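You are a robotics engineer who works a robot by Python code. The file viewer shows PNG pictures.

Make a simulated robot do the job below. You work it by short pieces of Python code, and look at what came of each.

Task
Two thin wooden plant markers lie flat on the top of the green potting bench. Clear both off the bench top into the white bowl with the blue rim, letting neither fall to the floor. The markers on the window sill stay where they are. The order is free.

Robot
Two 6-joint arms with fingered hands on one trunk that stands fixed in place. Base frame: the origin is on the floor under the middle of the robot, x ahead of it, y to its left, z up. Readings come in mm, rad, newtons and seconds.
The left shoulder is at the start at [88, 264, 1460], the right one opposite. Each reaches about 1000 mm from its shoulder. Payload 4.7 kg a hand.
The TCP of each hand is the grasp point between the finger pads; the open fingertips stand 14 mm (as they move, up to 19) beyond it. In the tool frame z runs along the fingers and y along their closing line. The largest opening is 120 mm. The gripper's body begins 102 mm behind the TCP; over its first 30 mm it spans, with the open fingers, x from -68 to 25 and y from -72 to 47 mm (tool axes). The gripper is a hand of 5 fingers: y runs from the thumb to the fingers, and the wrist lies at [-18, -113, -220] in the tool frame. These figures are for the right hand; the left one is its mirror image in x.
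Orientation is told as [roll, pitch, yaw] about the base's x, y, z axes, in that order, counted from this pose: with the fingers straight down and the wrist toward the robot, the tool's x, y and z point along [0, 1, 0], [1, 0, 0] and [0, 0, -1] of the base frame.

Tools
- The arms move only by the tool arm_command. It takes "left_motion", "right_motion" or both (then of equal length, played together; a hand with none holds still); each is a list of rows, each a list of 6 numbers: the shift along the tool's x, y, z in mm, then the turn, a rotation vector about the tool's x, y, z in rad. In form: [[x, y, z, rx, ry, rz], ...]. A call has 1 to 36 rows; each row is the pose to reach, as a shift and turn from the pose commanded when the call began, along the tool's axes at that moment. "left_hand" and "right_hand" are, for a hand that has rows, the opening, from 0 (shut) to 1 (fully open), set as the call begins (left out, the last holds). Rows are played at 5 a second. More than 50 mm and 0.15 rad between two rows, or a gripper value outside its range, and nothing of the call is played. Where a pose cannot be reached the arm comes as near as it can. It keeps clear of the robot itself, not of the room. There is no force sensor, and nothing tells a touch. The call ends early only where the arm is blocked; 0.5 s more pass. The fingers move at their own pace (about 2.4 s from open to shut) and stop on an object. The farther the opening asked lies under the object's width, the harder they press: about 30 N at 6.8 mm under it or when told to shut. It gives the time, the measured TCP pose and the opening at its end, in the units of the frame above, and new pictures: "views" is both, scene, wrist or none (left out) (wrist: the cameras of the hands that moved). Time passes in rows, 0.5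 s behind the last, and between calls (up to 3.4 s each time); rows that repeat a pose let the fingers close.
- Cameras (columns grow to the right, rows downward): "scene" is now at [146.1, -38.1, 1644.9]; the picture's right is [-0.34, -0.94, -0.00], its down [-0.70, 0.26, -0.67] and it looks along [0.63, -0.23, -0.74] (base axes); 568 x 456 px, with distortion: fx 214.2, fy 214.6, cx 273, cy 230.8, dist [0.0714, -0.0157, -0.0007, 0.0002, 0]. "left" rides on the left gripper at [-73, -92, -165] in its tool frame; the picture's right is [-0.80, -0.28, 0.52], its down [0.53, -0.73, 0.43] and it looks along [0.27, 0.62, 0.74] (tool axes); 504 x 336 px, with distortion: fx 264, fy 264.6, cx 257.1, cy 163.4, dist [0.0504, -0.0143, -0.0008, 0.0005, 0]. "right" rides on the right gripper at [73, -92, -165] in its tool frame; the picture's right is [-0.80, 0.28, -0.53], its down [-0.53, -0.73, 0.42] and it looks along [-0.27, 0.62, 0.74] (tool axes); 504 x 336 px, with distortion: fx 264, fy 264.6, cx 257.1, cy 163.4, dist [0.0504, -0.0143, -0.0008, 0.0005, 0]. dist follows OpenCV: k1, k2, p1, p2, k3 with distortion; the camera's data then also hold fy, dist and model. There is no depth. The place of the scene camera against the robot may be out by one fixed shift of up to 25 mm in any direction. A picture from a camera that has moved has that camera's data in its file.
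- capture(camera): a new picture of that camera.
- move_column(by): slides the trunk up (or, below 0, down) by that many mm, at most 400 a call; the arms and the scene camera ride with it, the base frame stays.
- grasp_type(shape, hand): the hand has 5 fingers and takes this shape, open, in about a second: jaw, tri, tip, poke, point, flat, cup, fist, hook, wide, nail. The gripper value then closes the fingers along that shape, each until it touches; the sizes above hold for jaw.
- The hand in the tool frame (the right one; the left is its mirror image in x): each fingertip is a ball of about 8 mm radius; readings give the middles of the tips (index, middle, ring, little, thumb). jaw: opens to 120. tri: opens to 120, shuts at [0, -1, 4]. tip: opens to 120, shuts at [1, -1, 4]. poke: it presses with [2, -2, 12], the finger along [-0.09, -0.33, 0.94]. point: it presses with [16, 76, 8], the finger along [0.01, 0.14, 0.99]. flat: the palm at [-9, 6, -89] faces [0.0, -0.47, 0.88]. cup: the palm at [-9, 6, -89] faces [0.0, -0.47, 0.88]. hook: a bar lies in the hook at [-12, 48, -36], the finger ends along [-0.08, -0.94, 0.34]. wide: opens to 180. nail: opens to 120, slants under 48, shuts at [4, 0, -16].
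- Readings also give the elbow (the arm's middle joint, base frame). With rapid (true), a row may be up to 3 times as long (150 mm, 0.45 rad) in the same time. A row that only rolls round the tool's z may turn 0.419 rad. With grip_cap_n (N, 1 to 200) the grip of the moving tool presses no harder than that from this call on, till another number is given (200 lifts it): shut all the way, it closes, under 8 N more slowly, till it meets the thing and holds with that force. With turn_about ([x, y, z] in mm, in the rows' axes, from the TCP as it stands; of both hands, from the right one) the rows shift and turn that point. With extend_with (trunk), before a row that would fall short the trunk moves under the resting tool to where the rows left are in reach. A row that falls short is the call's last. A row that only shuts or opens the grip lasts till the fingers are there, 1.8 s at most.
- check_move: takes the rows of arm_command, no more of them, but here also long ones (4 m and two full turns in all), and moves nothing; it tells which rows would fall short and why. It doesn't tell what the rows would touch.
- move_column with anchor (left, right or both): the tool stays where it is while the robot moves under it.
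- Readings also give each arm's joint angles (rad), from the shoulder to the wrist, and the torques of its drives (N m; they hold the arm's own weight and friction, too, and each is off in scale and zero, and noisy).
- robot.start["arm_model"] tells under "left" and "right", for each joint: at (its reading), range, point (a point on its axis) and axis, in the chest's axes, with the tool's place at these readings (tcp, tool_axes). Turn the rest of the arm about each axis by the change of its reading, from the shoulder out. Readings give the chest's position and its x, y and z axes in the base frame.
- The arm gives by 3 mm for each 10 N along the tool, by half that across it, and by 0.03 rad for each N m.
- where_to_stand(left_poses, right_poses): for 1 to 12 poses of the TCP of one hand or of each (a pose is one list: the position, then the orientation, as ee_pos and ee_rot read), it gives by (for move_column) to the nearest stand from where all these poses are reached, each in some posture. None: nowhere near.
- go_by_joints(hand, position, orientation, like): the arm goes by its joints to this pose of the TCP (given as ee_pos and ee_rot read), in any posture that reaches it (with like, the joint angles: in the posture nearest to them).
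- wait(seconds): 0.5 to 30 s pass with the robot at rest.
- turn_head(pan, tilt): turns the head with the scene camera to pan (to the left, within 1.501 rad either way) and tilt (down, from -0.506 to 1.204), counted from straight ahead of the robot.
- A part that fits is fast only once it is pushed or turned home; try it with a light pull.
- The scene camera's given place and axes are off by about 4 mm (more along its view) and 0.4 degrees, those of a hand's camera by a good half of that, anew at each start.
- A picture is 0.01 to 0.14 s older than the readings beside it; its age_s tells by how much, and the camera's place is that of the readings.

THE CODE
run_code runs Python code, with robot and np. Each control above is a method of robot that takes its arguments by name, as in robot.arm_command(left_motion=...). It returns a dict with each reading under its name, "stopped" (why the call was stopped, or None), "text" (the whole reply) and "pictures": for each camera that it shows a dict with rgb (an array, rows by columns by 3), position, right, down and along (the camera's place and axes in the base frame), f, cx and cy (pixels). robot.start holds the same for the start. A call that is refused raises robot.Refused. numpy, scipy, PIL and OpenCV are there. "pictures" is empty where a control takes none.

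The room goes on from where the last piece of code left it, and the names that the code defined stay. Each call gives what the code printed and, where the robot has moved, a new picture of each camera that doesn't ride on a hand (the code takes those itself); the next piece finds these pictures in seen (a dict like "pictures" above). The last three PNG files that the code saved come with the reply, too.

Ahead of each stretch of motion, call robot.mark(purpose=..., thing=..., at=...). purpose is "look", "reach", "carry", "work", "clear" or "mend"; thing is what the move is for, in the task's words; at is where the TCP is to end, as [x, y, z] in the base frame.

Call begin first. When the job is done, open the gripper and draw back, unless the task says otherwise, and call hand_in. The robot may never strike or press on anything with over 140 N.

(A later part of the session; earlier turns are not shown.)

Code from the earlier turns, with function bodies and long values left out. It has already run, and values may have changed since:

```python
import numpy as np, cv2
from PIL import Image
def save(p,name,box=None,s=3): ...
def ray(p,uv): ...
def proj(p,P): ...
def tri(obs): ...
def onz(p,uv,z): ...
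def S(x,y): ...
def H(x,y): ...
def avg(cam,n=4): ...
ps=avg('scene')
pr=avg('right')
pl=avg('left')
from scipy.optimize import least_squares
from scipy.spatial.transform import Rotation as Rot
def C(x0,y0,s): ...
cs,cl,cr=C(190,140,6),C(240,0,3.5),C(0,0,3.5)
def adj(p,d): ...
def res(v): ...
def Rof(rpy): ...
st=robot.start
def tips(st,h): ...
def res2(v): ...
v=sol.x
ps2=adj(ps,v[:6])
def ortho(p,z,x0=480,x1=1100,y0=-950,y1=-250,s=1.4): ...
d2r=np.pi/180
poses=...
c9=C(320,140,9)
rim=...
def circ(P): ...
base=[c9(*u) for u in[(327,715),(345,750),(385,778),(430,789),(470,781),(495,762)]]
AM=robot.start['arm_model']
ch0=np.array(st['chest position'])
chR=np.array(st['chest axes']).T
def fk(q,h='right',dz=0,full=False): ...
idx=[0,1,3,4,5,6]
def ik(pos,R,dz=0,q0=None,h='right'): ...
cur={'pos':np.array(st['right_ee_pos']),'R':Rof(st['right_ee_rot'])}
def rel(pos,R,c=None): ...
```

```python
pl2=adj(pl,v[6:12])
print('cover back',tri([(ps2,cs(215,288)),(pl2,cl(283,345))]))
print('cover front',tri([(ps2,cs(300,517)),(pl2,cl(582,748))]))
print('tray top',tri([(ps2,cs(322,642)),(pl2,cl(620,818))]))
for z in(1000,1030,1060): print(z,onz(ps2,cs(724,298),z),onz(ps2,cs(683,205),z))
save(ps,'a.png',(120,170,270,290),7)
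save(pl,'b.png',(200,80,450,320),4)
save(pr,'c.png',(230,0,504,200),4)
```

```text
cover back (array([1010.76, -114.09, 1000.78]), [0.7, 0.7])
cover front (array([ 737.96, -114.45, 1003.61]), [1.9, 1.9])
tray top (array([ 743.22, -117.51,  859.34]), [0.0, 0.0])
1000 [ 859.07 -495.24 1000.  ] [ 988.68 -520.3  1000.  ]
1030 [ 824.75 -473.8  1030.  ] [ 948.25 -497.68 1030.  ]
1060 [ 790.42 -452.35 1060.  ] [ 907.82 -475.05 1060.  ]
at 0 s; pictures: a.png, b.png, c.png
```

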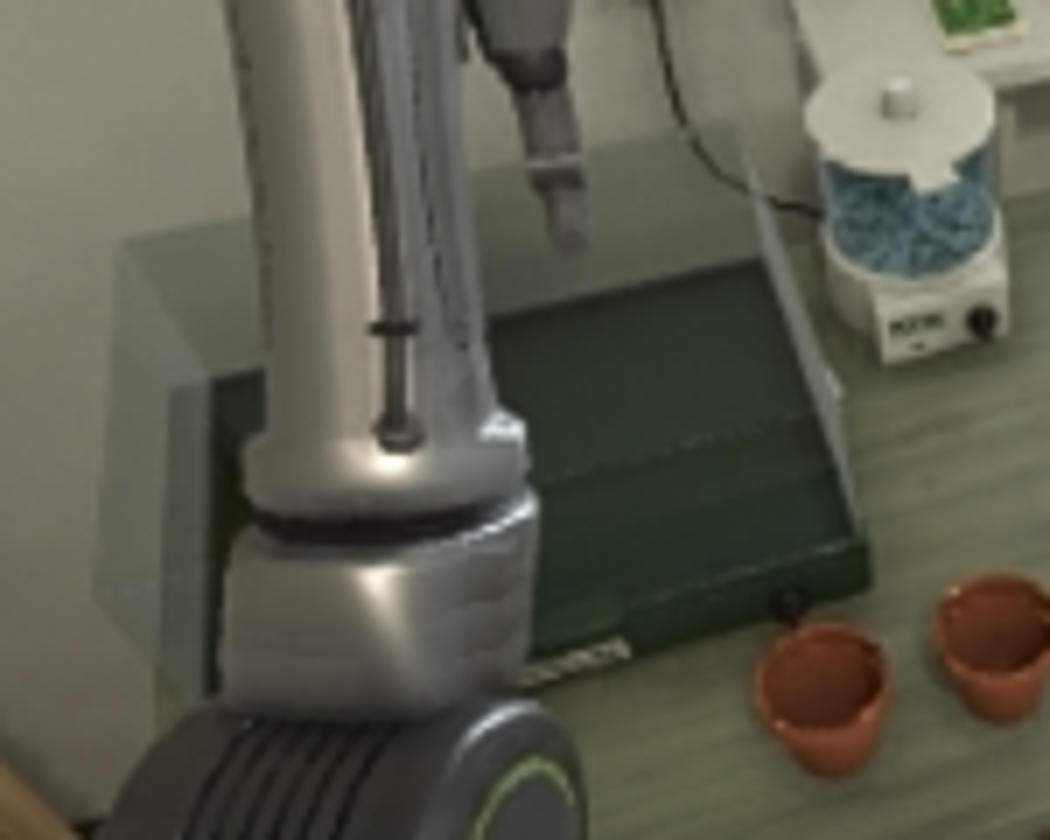

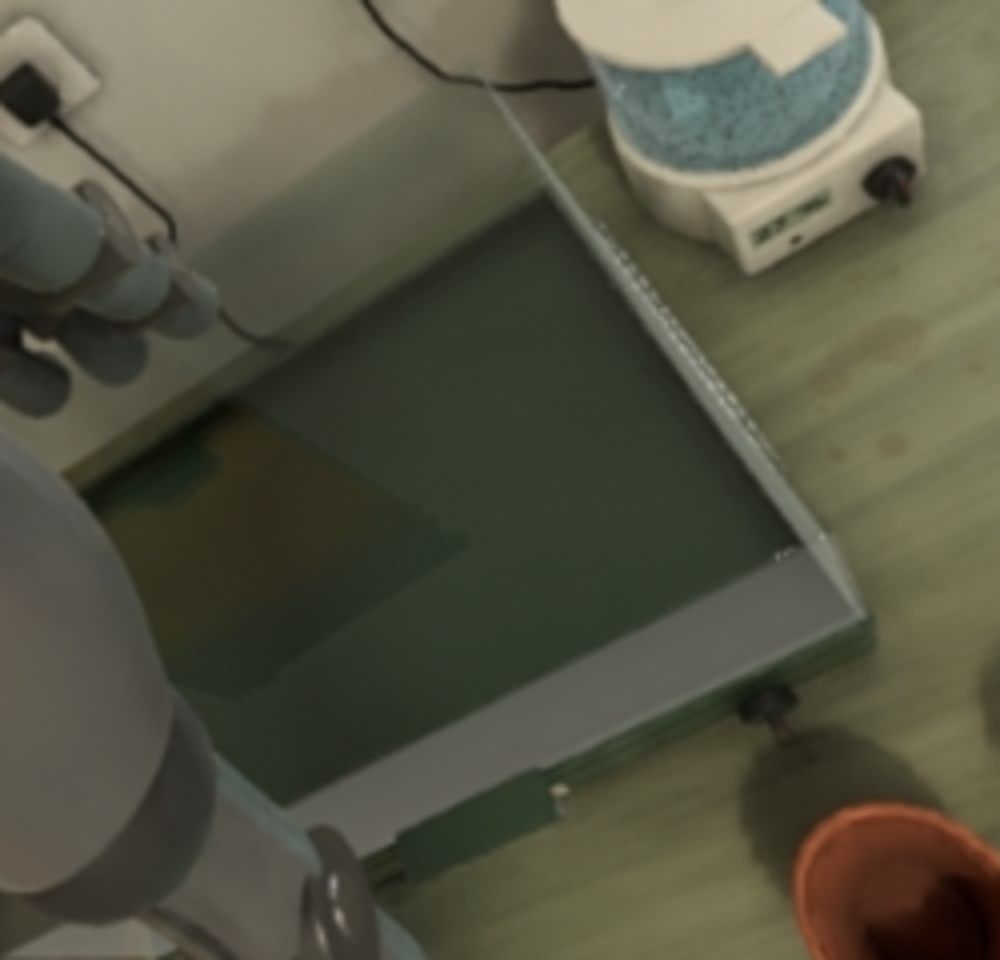

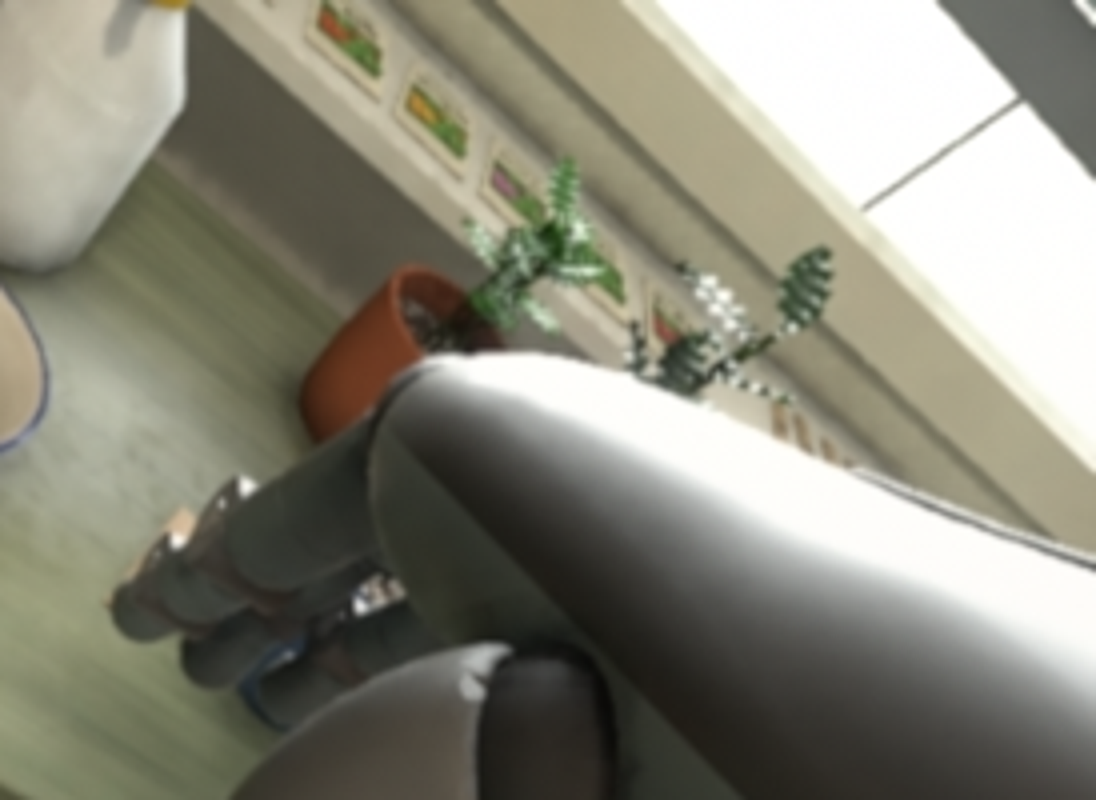

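```python
robot.mark(purpose='reach',thing='plant marker near the front edge of the bench',at=[576,-465,797])
r=robot.grasp_type(shape='nail',hand='right');print(r['text'])
r=robot.move_column(by=-180);print(r['text'])
cur={'pos':np.array(r['right_ee_pos']),'R':Rof(r['right_ee_rot'])}
st1=r
pr_1=avg('right');ps_1=avg('scene');pl_1=avg('left')
save(pr_1,'a.png',s=2);save(ps_1,'b.png',(200,100,568,340),3);save(pl_1,'c.png',s=2)
```

```text
clock: 0.9
left_ee_pos: [708.6, -8.6, 1239.6]
left_ee_rot: [0.001, 0.002, 0.001]
left_finger_gap: 119.4
left_shape: jaw
left_fingertips: [[-7.3, 67.9, 3.7], [12.6, 68.1, 5.4], [33.0, 68.7, -0.2], [51.0, 67.2, -21.5], [-0.6, -68.4, 2.9]]
left_joint angles: [0.929, -0.288, 0.0, 1.655, -0.349, -1.902, 0.218]
left_joint torques: [23.76, -0.66, -1.55, 6.46, -0.2, 1.21, -0.09]
left_elbow: [392.1, 93.8, 1211.1]
right_ee_pos: [381.4, -588.6, 1076.3]
right_ee_rot: [0.001, 0.002, 0.0]
right_finger_gap: 115.7
right_shape: nail
right_fingertips: [[1.2, 62.7, 5.0], [-10.8, -3.0, -50.2], [-30.2, -8.3, -62.5], [-43.8, -10.2, -66.7], [0.2, -68.6, 2.4]]
right_joint angles: [-0.728, 1.689, 0.0, 2.135, 0.548, -0.412, 1.108]
right_joint torques: [4.66, 14.9, 1.06, 1.26, -0.49, 0.55, 0.2]
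right_elbow: [26.2, -691.5, 1503.5]
trunk travel left (down, up): [-928.0, 12.0]
chest position: [3.2, -4.6, 1455.6]
chest axes: [[1.0, 0.0, -0.0031], [0.0, 1.0, 0.0029], [0.0031, -0.0029, 1.0]]
head pan, tilt: [-0.351, 0.831]
clock: 3.8
left_ee_pos: [709.8, -7.3, 1060.2]
left_ee_rot: [0.001, 0.002, 0.001]
left_finger_gap: 119.4
left_shape: jaw
left_fingertips: [[-7.3, 67.9, 3.7], [12.6, 68.1, 5.4], [33.0, 68.7, -0.2], [51.0, 67.2, -21.5], [-0.6, -68.4, 2.9]]
left_joint angles: [0.93, -0.288, 0.0, 1.651, -0.349, -1.899, 0.22]
left_joint torques: [22.98, -1.03, -1.44, 6.04, -0.27, 1.32, -0.11]
left_elbow: [391.6, 90.4, 1032.0]
right_ee_pos: [381.8, -589.5, 895.7]
right_ee_rot: [0.001, 0.002, 0.0]
right_finger_gap: 111.6
right_shape: nail
right_fingertips: [[-0.4, 68.6, 2.6], [-11.4, -3.6, -56.4], [-30.7, -9.4, -66.4], [-42.6, -10.0, -73.5], [0.2, -68.6, 2.4]]
right_joint angles: [-0.728, 1.689, 0.0, 2.133, 0.553, -0.41, 1.101]
right_joint torques: [4.95, 14.87, 1.38, 0.74, -0.53, 0.48, 0.21]
right_elbow: [26.3, -692.1, 1324.0]
trunk travel left (down, up): [-748.0, 192.0]
chest position: [3.4, -3.1, 1275.2]
chest axes: [[1.0, 0.0, -0.0028], [0.0, 1.0, 0.0029], [0.0028, -0.0029, 1.0]]
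head pan, tilt: [-0.351, 0.831]
at 8 s; pictures: scene, a.png, b.png, c.png
```

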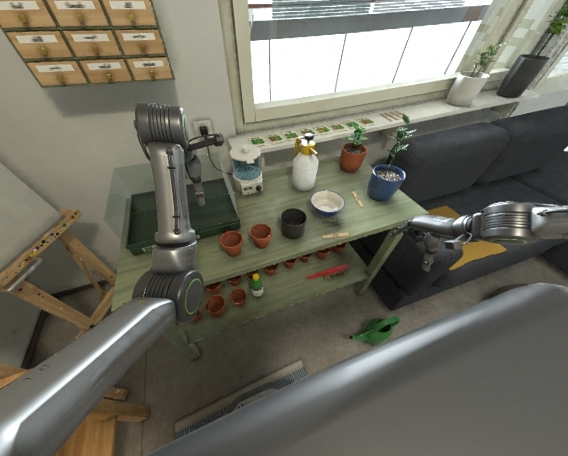

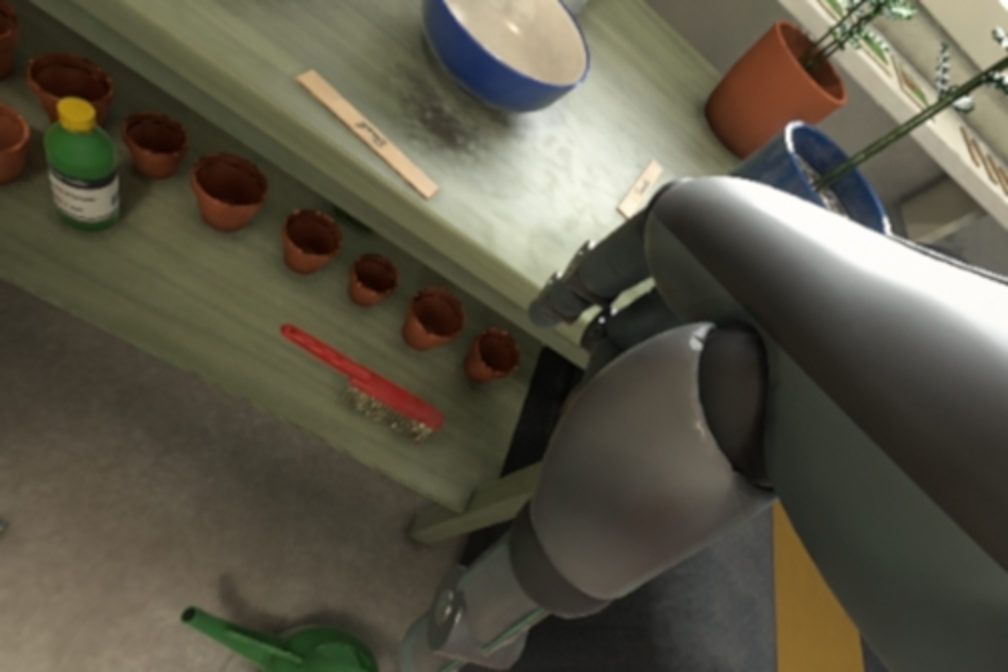

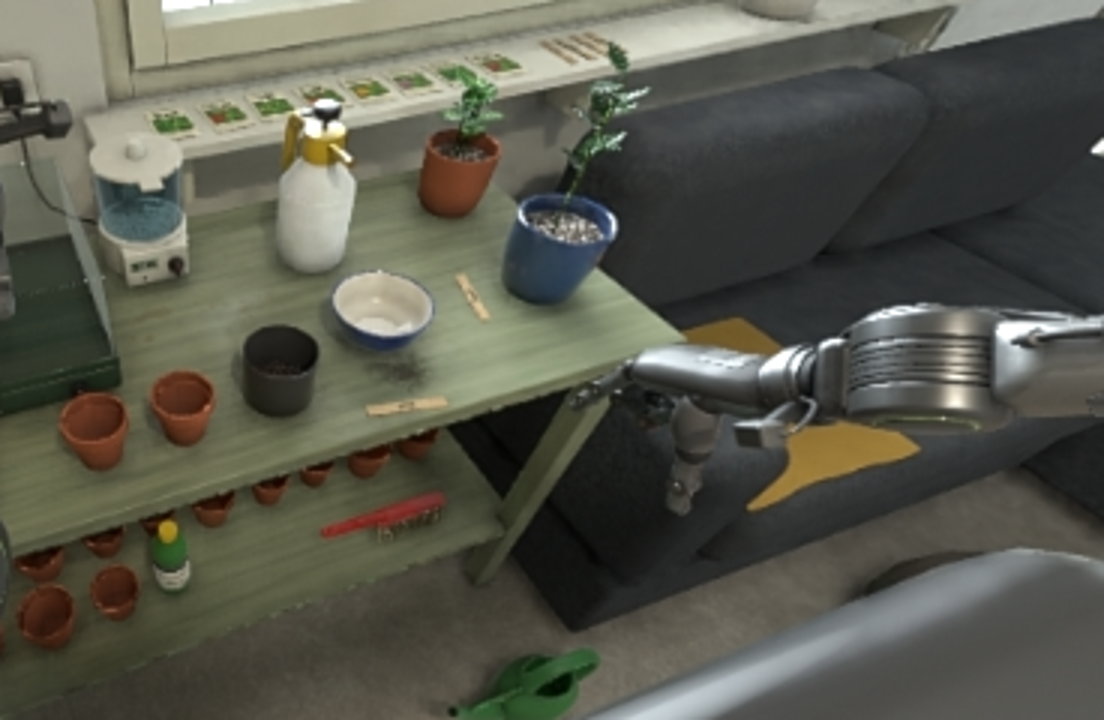

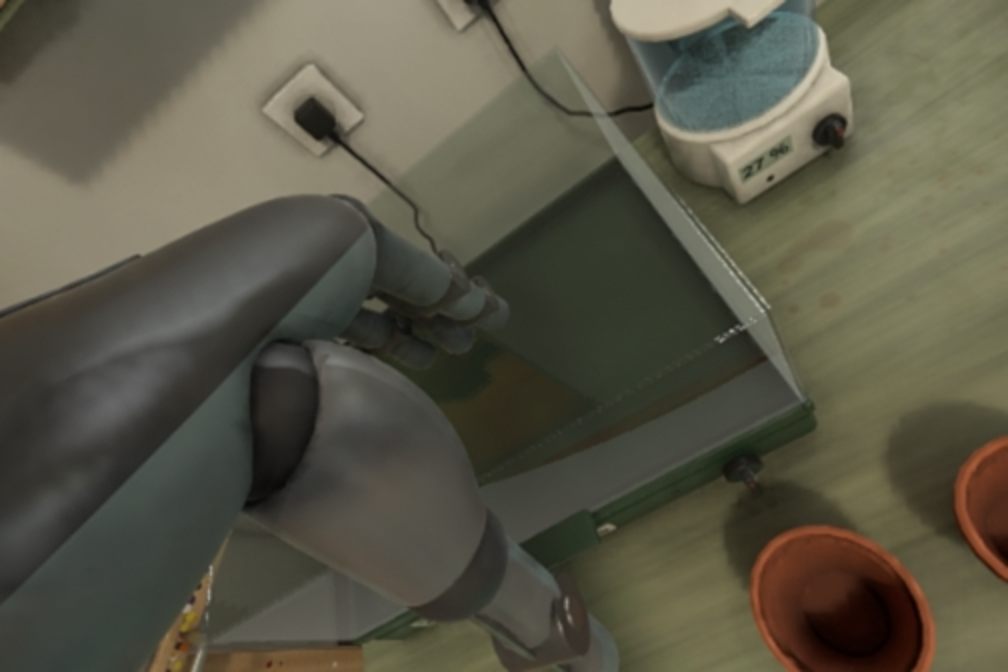

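```python
from scipy.interpolate import PchipInterpolator
def Ry(y): return Rof([0,0,y*d2r])
cur={'pos':np.array([381.6,-589.0,896.0]),'R':Rof([0.001,0.002,0.0])}
def path(wps,n,ease=True):
    # wps: list of (pos,R); smooth curve from the commanded pose through them
    rows=np.array([[0]*6]+[rel(p_,R_) for p_,R_ in wps],float)
    d=np.maximum(np.linalg.norm(np.diff(rows[:,:3],axis=0),axis=1),np.linalg.norm(np.diff(rows[:,3:],axis=0),axis=1)*300)+1e-6
    s=np.r_[0,np.cumsum(d)]/d.sum()
    t=np.arange(1,n+1)/n
    if ease: t=0.35*t+0.65*(0.5-0.5*np.cos(np.pi*t))
    out=PchipInterpolator(s,rows)(t)
    dd=np.diff(np.vstack([np.zeros(6),out]),axis=0)
    assert np.linalg.norm(dd[:,:3],axis=1).max()<49.5 and np.linalg.norm(dd[:,3:],axis=1).max()<0.148,(np.linalg.norm(dd[:,:3],axis=1).max(),np.linalg.norm(dd[:,3:],axis=1).max())
    return out.tolist()
def play(rows,**k):
    global cur,last
    r=robot.arm_command(right_motion=rows,**k)
    e=np.array(rows[-1])
    cur={'pos':cur['pos']+cur['R']@e[:3],'R':cur['R']@Rot.from_rotvec(e[3:]).as_matrix()}
    last=r
    print('stopped',r['stopped'],'cmd',cur['pos'])
    for k_ in('clock','right_ee_pos','right_ee_rot','right_finger_gap','right_fingertips','right_joint angles','right_joint torques','chest position','left_ee_pos'): print(' ',k_,r[k_])
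    if r['stopped'] or 'short' in r['text']: print(r['text'])
    return r
rows=path([([490,-515,890],Ry(-7)),([574,-465,858],Ry(-11))],10)
print(robot.check_move(right_motion=rows)['text'])
r=play(rows,right_hand=0.235)
pr_2=avg('right');ps_2=avg('scene');st2=r
save(pr_2,'a.png',s=2);save(ps_2,'b.png',(270,150,450,290),6)
```

```text
every row is in reach
right fingertips at the last pose, as now bent (base frame): [[639.0, -477.0, 856.0], [566.0, -474.0, 915.0], [558.0, -492.0, 925.0], [554.0, -504.0, 932.0], [505.0, -451.0, 857.0]]
stopped None cmd [ 574. -465.  858.]
  clock 13.5
  right_ee_pos [572.1, -465.3, 857.8]
  right_ee_rot [0.002, -0.002, -0.191]
  right_finger_gap 28.4
  right_fingertips [[3.4, 22.9, -14.6], [-10.5, -5.4, -56.5], [-29.1, -9.7, -66.2], [-43.8, -9.6, -73.3], [3.6, -23.8, -16.8]]
  right_joint angles [0.141, 0.703, 0.0, 2.002, 0.478, -1.449, 0.483]
  right_joint torques [13.38, 14.52, 0.79, 6.96, -0.61, 1.03, 0.2]
  chest position [5.1, -2.8, 1275.8]
  left_ee_pos [709.0, -8.0, 1059.1]
at 13 s; pictures: scene, a.png, b.png
```

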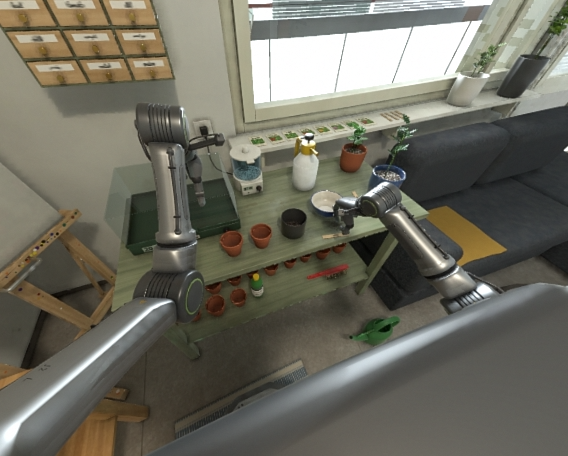

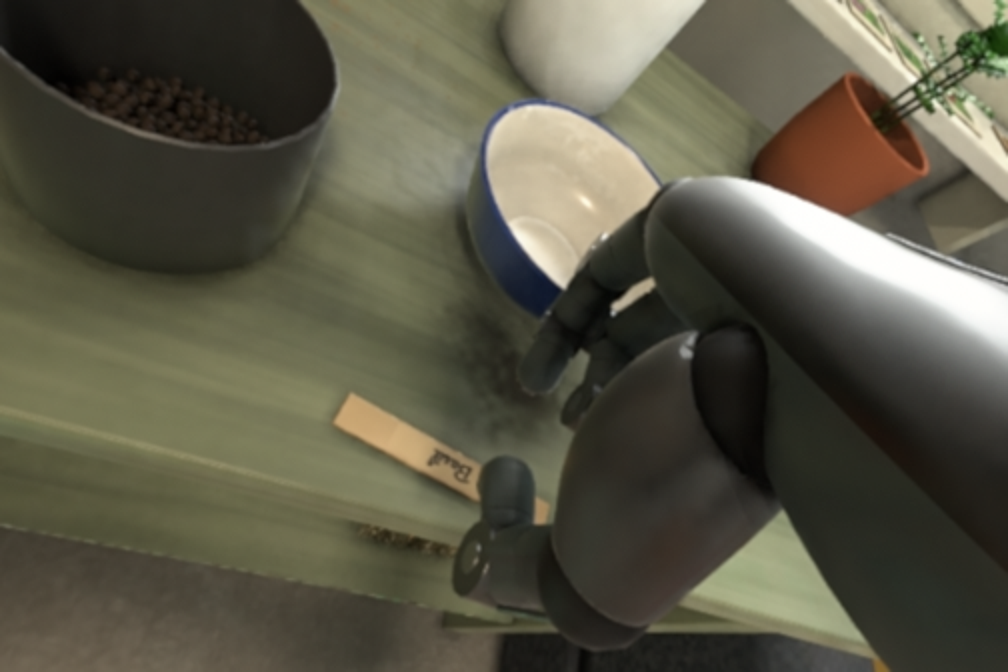

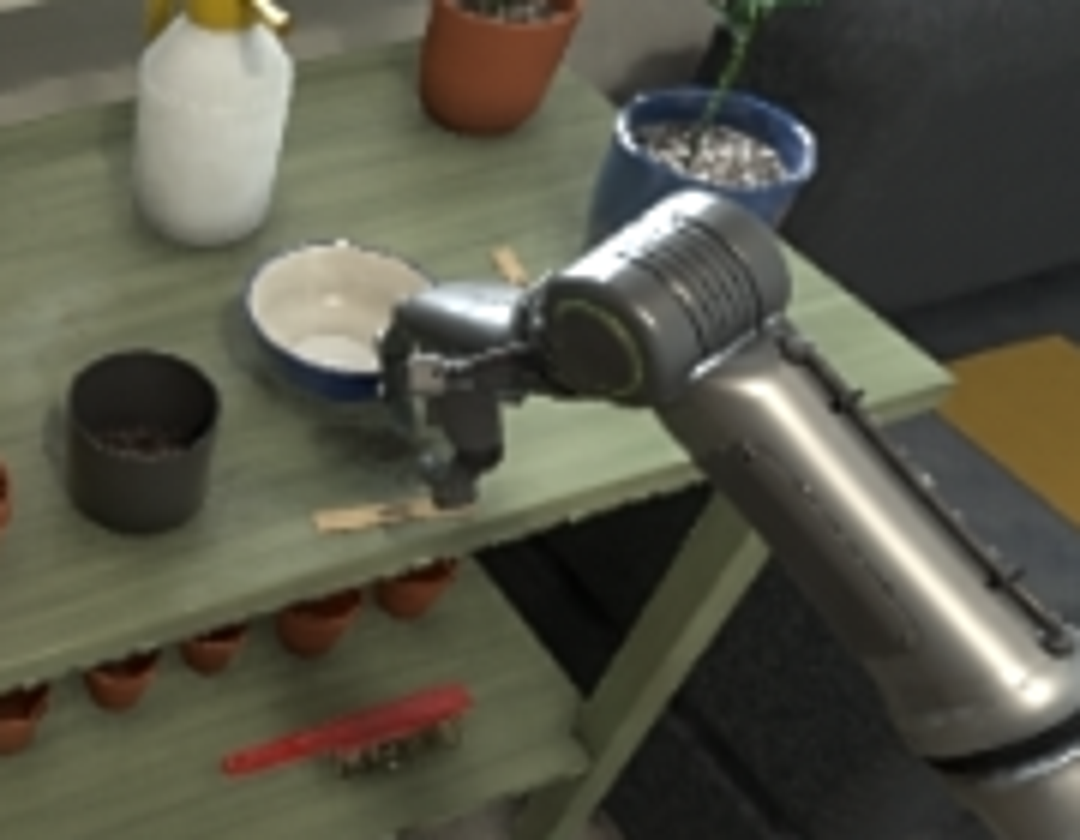

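```python
def mos(items,name):
    ims=[]
    for p_,box,s in items:
        im=Image.fromarray(p_['rgb']).crop(box);ims.append(im.resize((im.width*s,im.height*s),Image.BICUBIC))
    W=sum(i.width for i in ims);Hh=max(i.height for i in ims);o=Image.new('RGB',(W,Hh));x=0
    for i in ims:o.paste(i,(x,0));x+=i.width
    o.save(name)
save(pr,'a.png',(115,100,195,170),12)
save(pr_1,'b.png',(140,25,230,110),12)
save(pr_2,'c.png',(155,165,300,290),8)
```

```text
at 13 s; pictures: a.png, b.png, c.png
```

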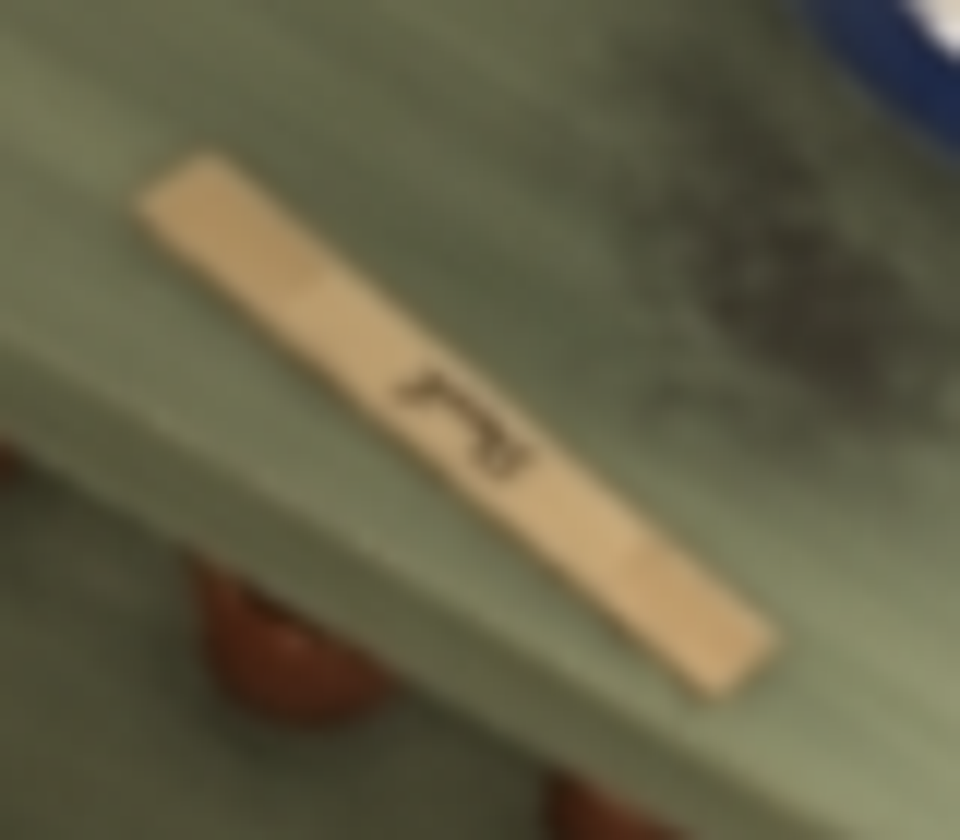

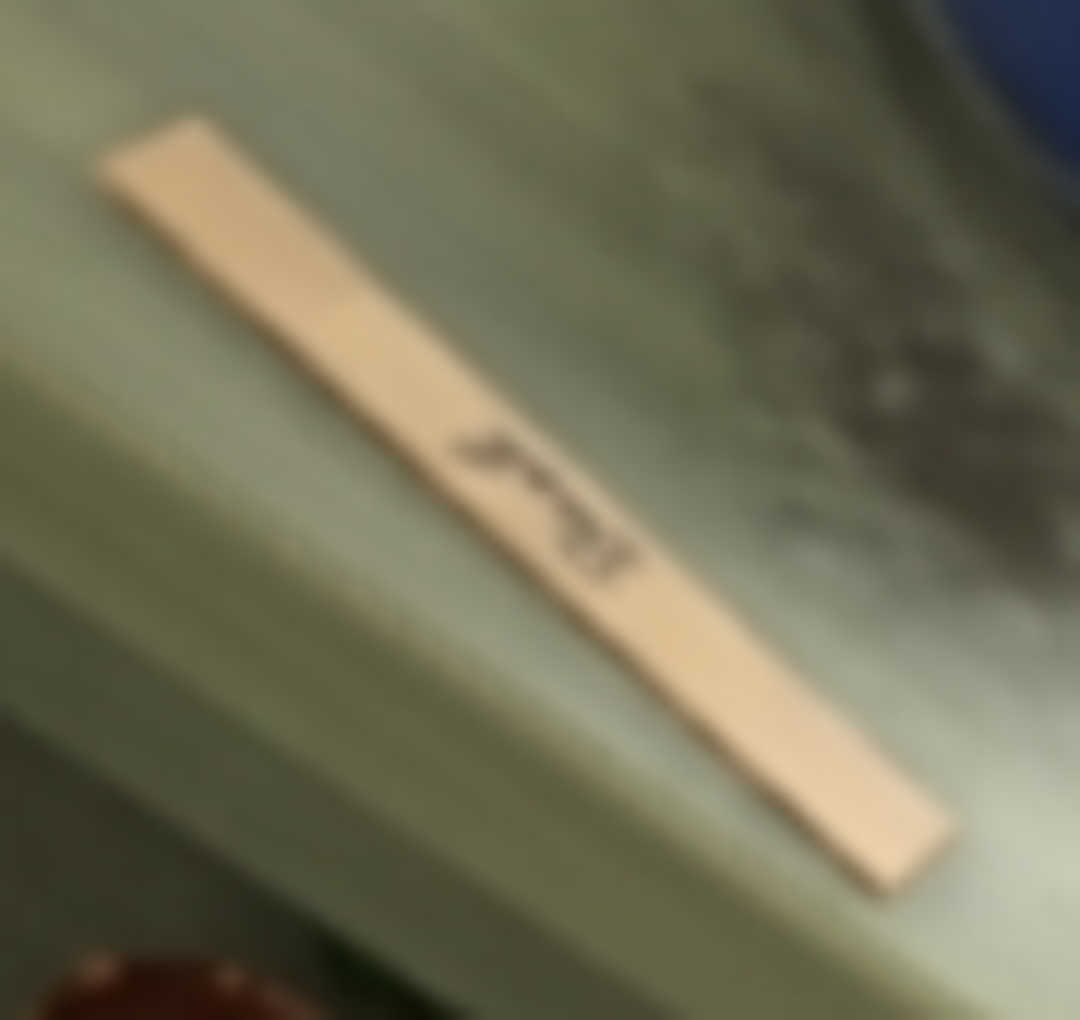

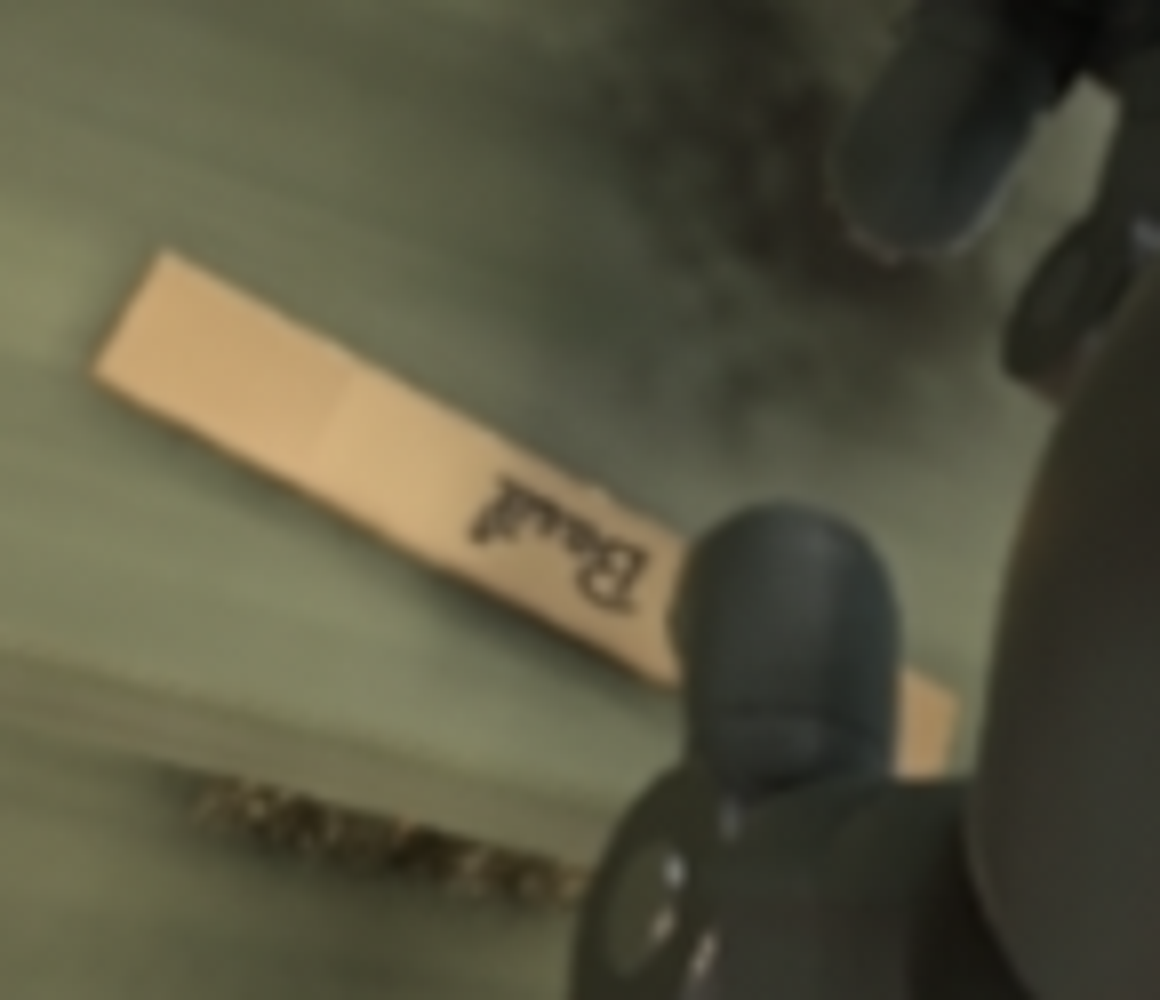

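```python
def adjm(p,d):
    # mount error in the camera's own axes
    M=np.stack([p['right'],p['down'],p['along']],1);q=dict(p)
    q['position']=p['position']+M@d[:3];M2=M@Rot.from_rotvec(d[3:6]).as_matrix()
    q['right'],q['down'],q['along']=M2.T;return q
c0,c1,c2=C(115,100,12),C(140,25,12),C(155,165,8)
# corners: 0 left-far,1 left-near,2 right-near,3 right-far
obsA=[(pr,{0:c0(209,146),1:c0(131,203),2:c0(717,701),3:c0(783,638)}),
      (pr_1,{0:c1(200,111),1:c1(89,168),2:c1(887,895),3:c1(962,826)}),
      (pr_2,{0:c2(164,246),1:c2(89,372),3:c2(962,697)})]
def rect(x,y,z,a,L,W):
    n=np.array([np.cos(a),np.sin(a),0]);t=np.array([-np.sin(a),np.cos(a),0]);c=np.array([x,y,z])
    return np.array([c+t*L/2+n*W/2,c+t*L/2-n*W/2,c-t*L/2-n*W/2,c-t*L/2+n*W/2])
T2=tips(st2,'right')
print(proj(pr_2,T2[[0,4]]),c2(915,170),c2(787,605))
def resA(w):
    Rc=rect(*w[6:12]);r=[]
    for i,(p_,o) in enumerate(obsA):
        q=adj(adjm(p_,w[:6]),w[12+6*i:18+6*i])
        for k,uv in o.items(): r+=list((proj(q,Rc[k])[0]-uv)/0.3)
        r+=list(w[12+6*i:15+6*i]/0.5)+list(w[15+6*i:18+6*i]/0.0015)
    q=adjm(pr_2,w[:6])
    r+=list((proj(q,T2[0])[0]-c2(915,170))/1.5)+list((proj(q,T2[4])[0]-c2(787,605))/1.5)
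    r+=list(w[:3]/2)+list(w[3:6]/0.004)
    return np.array(r)
s=least_squares(resA,np.r_[np.zeros(6),576,-465,808,-0.19,110,17,np.zeros(18)],x_scale='jac');w=s.x
sd=np.sqrt(np.diag(np.linalg.inv(s.jac.T@s.jac)))
print(s.cost,w[:3],w[3:6]*1000,'\n',w[6:12],w[9]/d2r,sd[6:12])
print(tri([(p_,o[0]) for p_,o in obsA]),tri([(p_,o[1]) for p_,o in obsA]),tri([(p_,o[3]) for p_,o in obsA]))
```

```text
[[268.93 186.47]
 [252.33 242.36]] (268.9375, 185.8125) (252.9375, 240.1875)
7.001535013193157 [ 0.2   0.19 -0.69] [-3.48 -2.79  0.12] 
 [ 573.8  -465.09  805.26   -0.19  109.59   16.34] -11.062923487566845 [1.24 1.18 1.93 0.   0.48 0.27]
(array([ 593.27, -413.03,  807.44]), [1.6, 0.9, 0.8]) (array([ 578.14, -409.98,  805.58]), [2.0, 1.5, 0.7]) (array([ 572.83, -520.38,  806.47]), [1.5, 1.0, 0.7])
at 13 s; pictures: none, as the robot has not moved
```

```python
tgt=np.array([574.2,-468.3,795.0]);R=Ry(-11)
rows=[rel(tgt+[0,0,h],R) for h in(54,40,26,15,8,4,1.5,0)]
r=play(rows)
pr_3=avg('right');st3=r
save(pr_3,'a.png',(150,110,370,310),5)
print(tips(r,'right')[[0,4]])
```

```text
stopped None cmd [ 574.2 -468.3  795. ]
  clock 15.3
  right_ee_pos [572.2, -468.7, 796.3]
  right_ee_rot [0.002, -0.002, -0.191]
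  right_finger_gap 28.4
  right_fingertips [[3.4, 22.9, -14.6], [-10.5, -5.4, -56.5], [-29.1, -9.7, -66.2], [-43.8, -9.6, -73.3], [3.6, -23.8, -16.8]]
  right_joint angles [0.093, 0.62, 0.0, 1.892, 0.41, -1.316, 0.403]
  right_joint torques [13.31, 12.79, 1.46, 8.0, -0.63, 1.13, 0.17]
  chest position [5.1, -2.7, 1275.8]
  left_ee_pos [709.1, -7.9, 1059.1]
[[ 595.29 -469.73  810.95]
 [ 549.48 -460.67  813.06]]
at 15 s; pictures: scene, a.png
```

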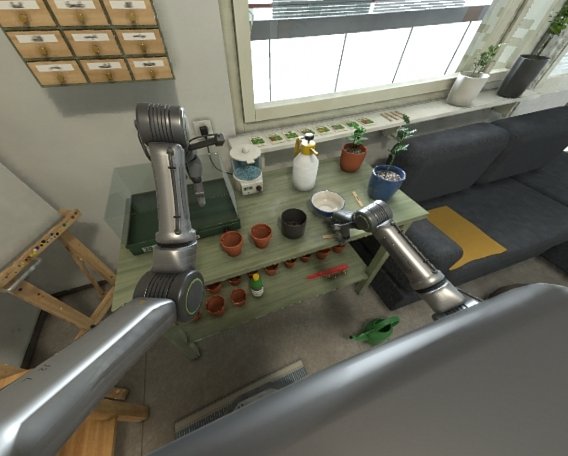

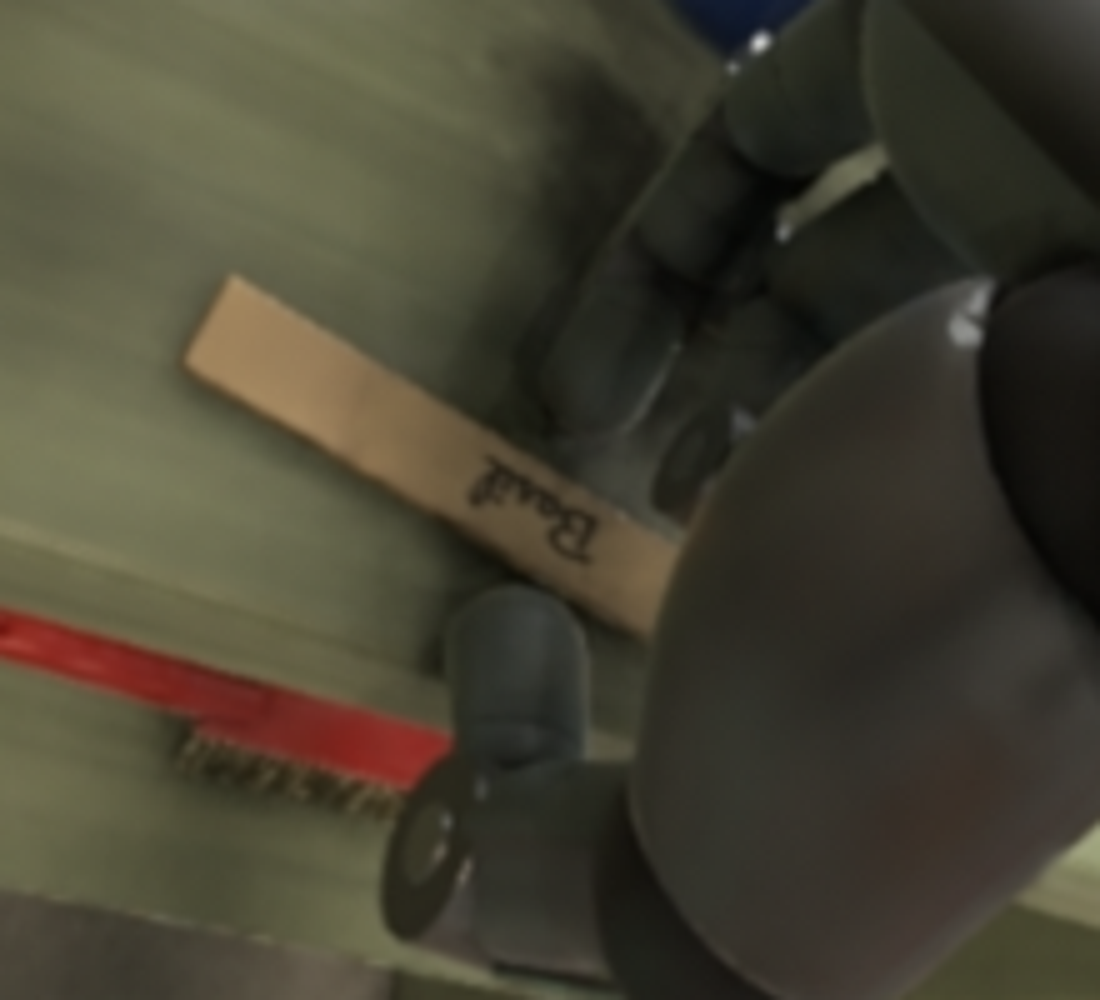

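```python
c3=C(150,110,5)
obsA=obsA[:3]+[(pr_3,{0:c3(233,272),1:c3(184,361)})]
s=least_squares(resA,np.r_[w[:30],np.zeros(6)],x_scale='jac');w=s.x
sd=np.sqrt(np.diag(np.linalg.inv(s.jac.T@s.jac)))
print(s.cost,w[:3],w[3:6]*1000,'\n',w[6:12],w[9]/d2r,sd[6:12])
q=adjm(pr_3,w[:6])
print('edge',onz(q,c3(0,520),803),onz(q,c3(400,668),803))
print(tri([(pr_2,obsA[2][1][0]),(pr_3,obsA[3][1][0])]),tri([(pr_2,obsA[2][1][1]),(pr_3,obsA[3][1][1])]))
g=dict(pr_3);g['rgb']=(255*(pr_3['rgb']/255.)**0.6).astype(np.uint8)
save(g,'a.png',(220,160,310,270),10)
print(robot.capture(camera='right')['text'])
```

```text
8.97352022089109 [ 0.26  0.14 -0.72] [-3.75 -3.24 -0.06] 
 [ 573.93 -464.94  804.77   -0.19  109.73   16.1 ] -10.996730420881455 [1.13 1.12 1.87 0.   0.45 0.22]
edge [ 549.87 -395.28  803.  ] [ 546.83 -448.68  803.  ]
(array([ 595.45, -413.73,  800.78]), [0.4, 0.4]) (array([ 578.55, -410.41,  802.8 ]), [0.3, 0.3])
taken
at 15 s; pictures: a.png
```

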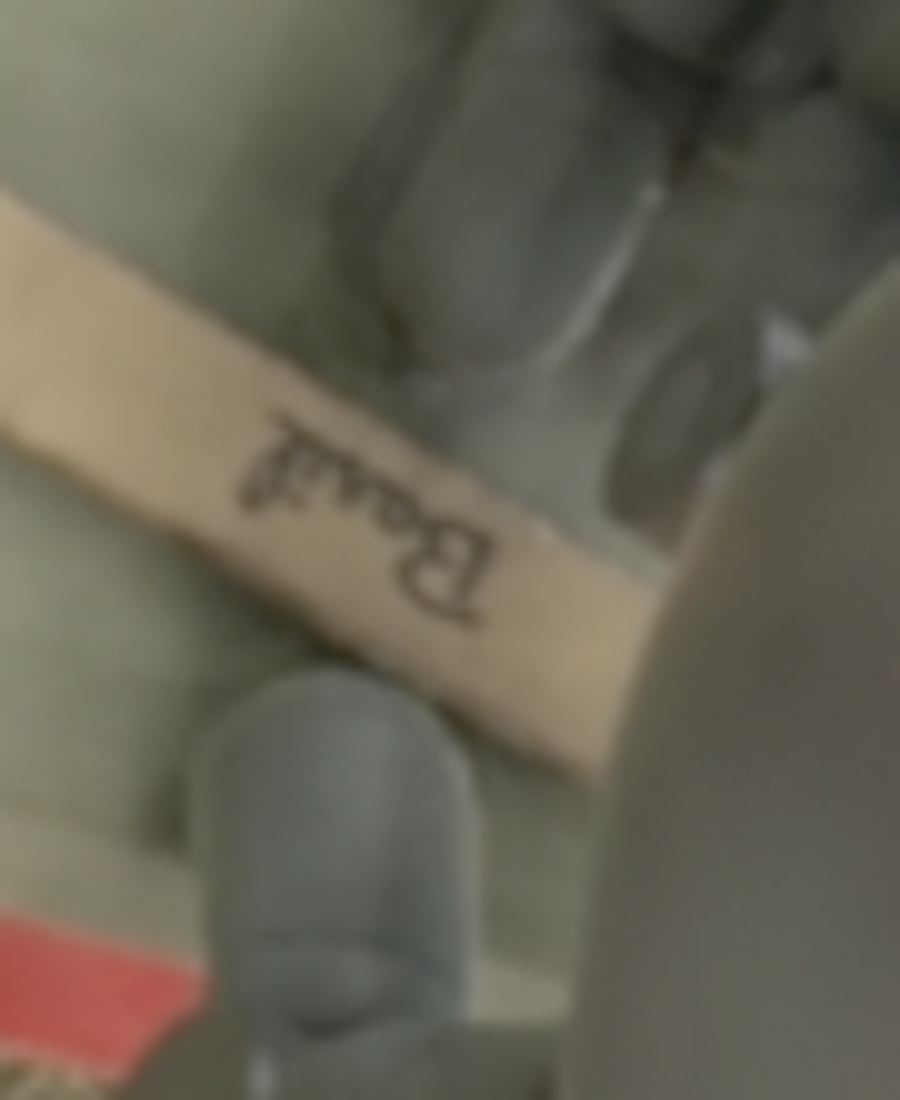

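```python
tgt=np.array([575.5,-468.3,792.0])
r=play([rel(tgt+[0,0,1.2],R),rel(tgt,R)])
pr_4=avg('right')
def gam(p_,g_=0.6):
    g=dict(p_);g['rgb']=(255*(p_['rgb']/255.)**g_).astype(np.uint8);return g
save(gam(pr_4),'a.png',(220,160,310,270),10)
print(tips(r,'right')[[0,4]])
```

```text
stopped None cmd [ 575.5 -468.3  792. ]
  clock 16.0
  right_ee_pos [574.0, -468.2, 793.0]
  right_ee_rot [0.004, -0.003, -0.191]
  right_finger_gap 28.5
  right_fingertips [[3.4, 22.9, -14.6], [-10.5, -5.4, -56.5], [-29.1, -9.7, -66.2], [-43.8, -9.6, -73.3], [3.6, -23.8, -16.8]]
  right_joint angles [0.094, 0.613, 0.0, 1.883, 0.403, -1.309, 0.398]
  right_joint torques [12.47, 12.91, 1.52, 7.63, -0.59, 0.96, 0.16]
  chest position [5.1, -2.6, 1275.8]
  left_ee_pos [709.0, -7.8, 1059.1]
[[ 597.07 -469.26  807.68]
 [ 551.25 -460.2   809.74]]
at 16 s; pictures: scene, a.png
```

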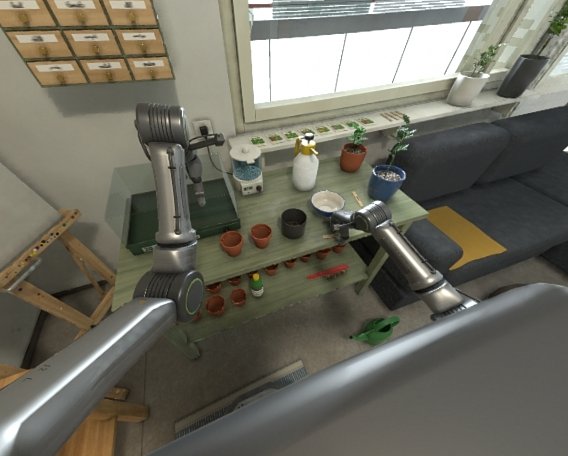

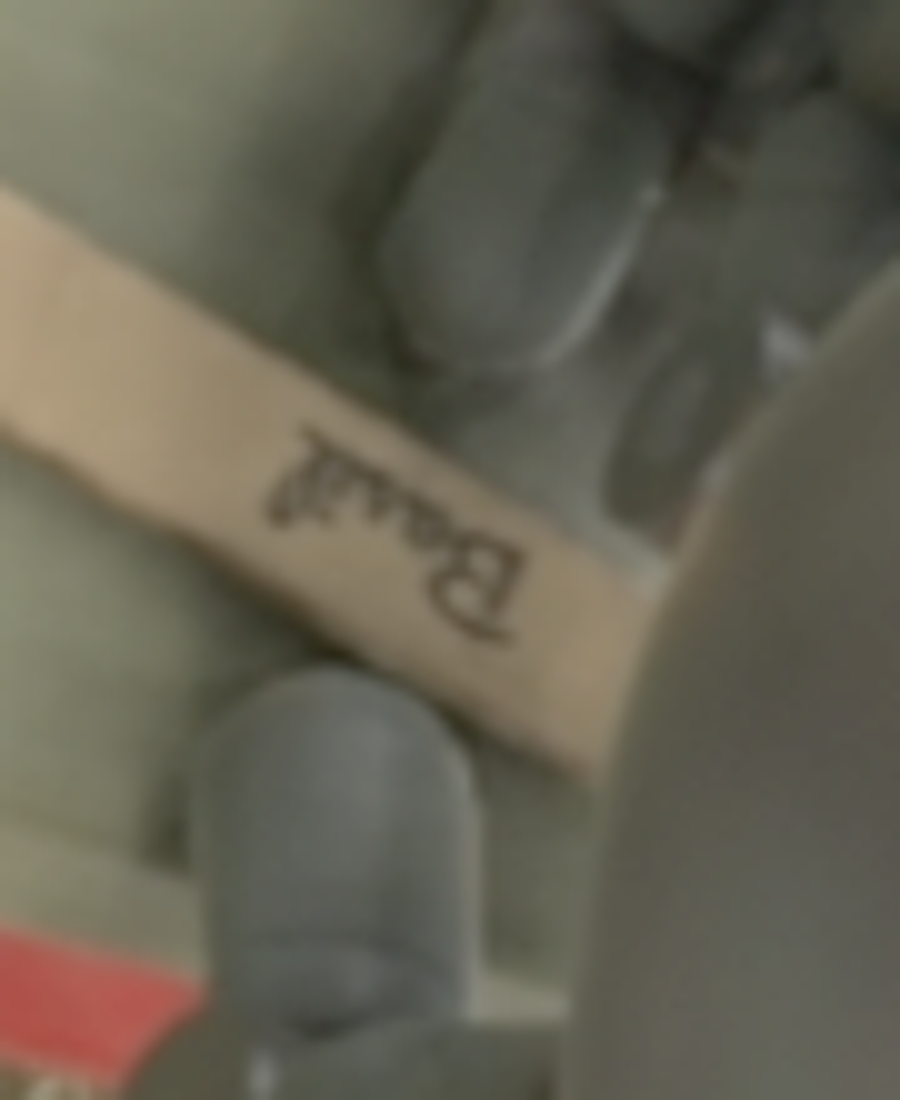

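```python
tgt=np.array([575.5,-468.3,789.5])
r=play([rel(tgt,R)])
pr_5=avg('right')
save(gam(pr_5),'a.png',(220,160,310,270),10)
print(tips(r,'right')[[0,4]])
```

```text
stopped None cmd [ 575.5 -468.3  789.5]
  clock 16.4
  right_ee_pos [575.7, -467.9, 792.8]
  right_ee_rot [0.003, -0.006, -0.191]
  right_finger_gap 28.4
  right_fingertips [[3.1, 22.1, -16.2], [-10.5, -5.4, -56.5], [-29.1, -9.7, -66.2], [-43.8, -9.6, -73.3], [3.6, -23.8, -16.8]]
  right_joint angles [0.094, 0.611, 0.0, 1.881, 0.403, -1.304, 0.396]
  right_joint torques [10.71, 11.83, 1.41, 6.33, -0.5, 0.55, 0.09]
  chest position [4.8, -2.4, 1275.9]
  left_ee_pos [708.9, -7.7, 1059.2]
[[ 597.88 -469.08  809.14]
 [ 552.91 -459.88  809.47]]
at 16 s; pictures: scene, a.png
```

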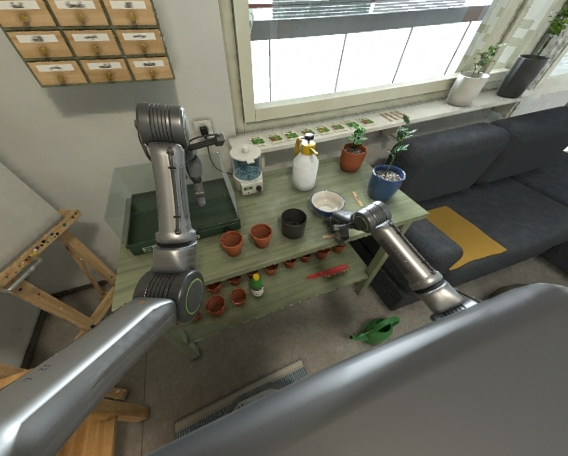

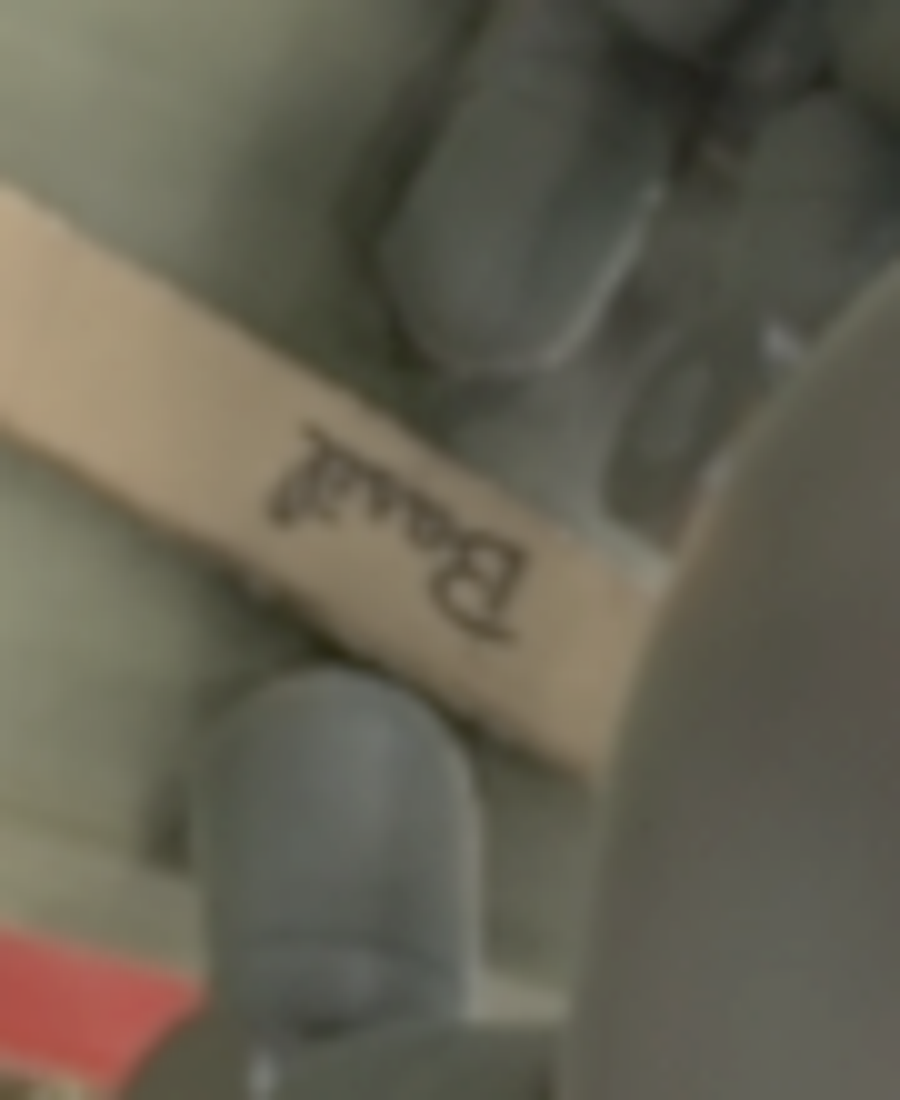

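```python
r=play([[0]*6],right_hand=0,grip_cap_n=5)
pr_6=avg('right')
save(gam(pr_6),'a.png',(150,110,370,310),5)
print(tips(r,'right')[[0,4]])
```

```text
stopped None cmd [ 575.5 -468.3  789.5]
  clock 17.2
  right_ee_pos [575.7, -468.0, 792.5]
  right_ee_rot [0.003, -0.006, -0.191]
  right_finger_gap 19.7
  right_fingertips [[3.2, 15.8, -16.5], [-11.0, -4.7, -57.7], [-29.1, -9.7, -66.2], [-43.8, -9.6, -73.3], [3.1, -17.9, -17.3]]
  right_joint angles [0.094, 0.611, 0.0, 1.88, 0.403, -1.304, 0.396]
  right_joint torques [11.06, 11.54, 1.15, 6.5, -0.43, 0.42, 0.11]
  chest position [4.8, -2.4, 1275.8]
  left_ee_pos [708.9, -7.8, 1059.1]
[[ 591.71 -467.89  809.1 ]
 [ 558.6  -461.59  809.7 ]]
at 17 s; pictures: scene, a.png
```

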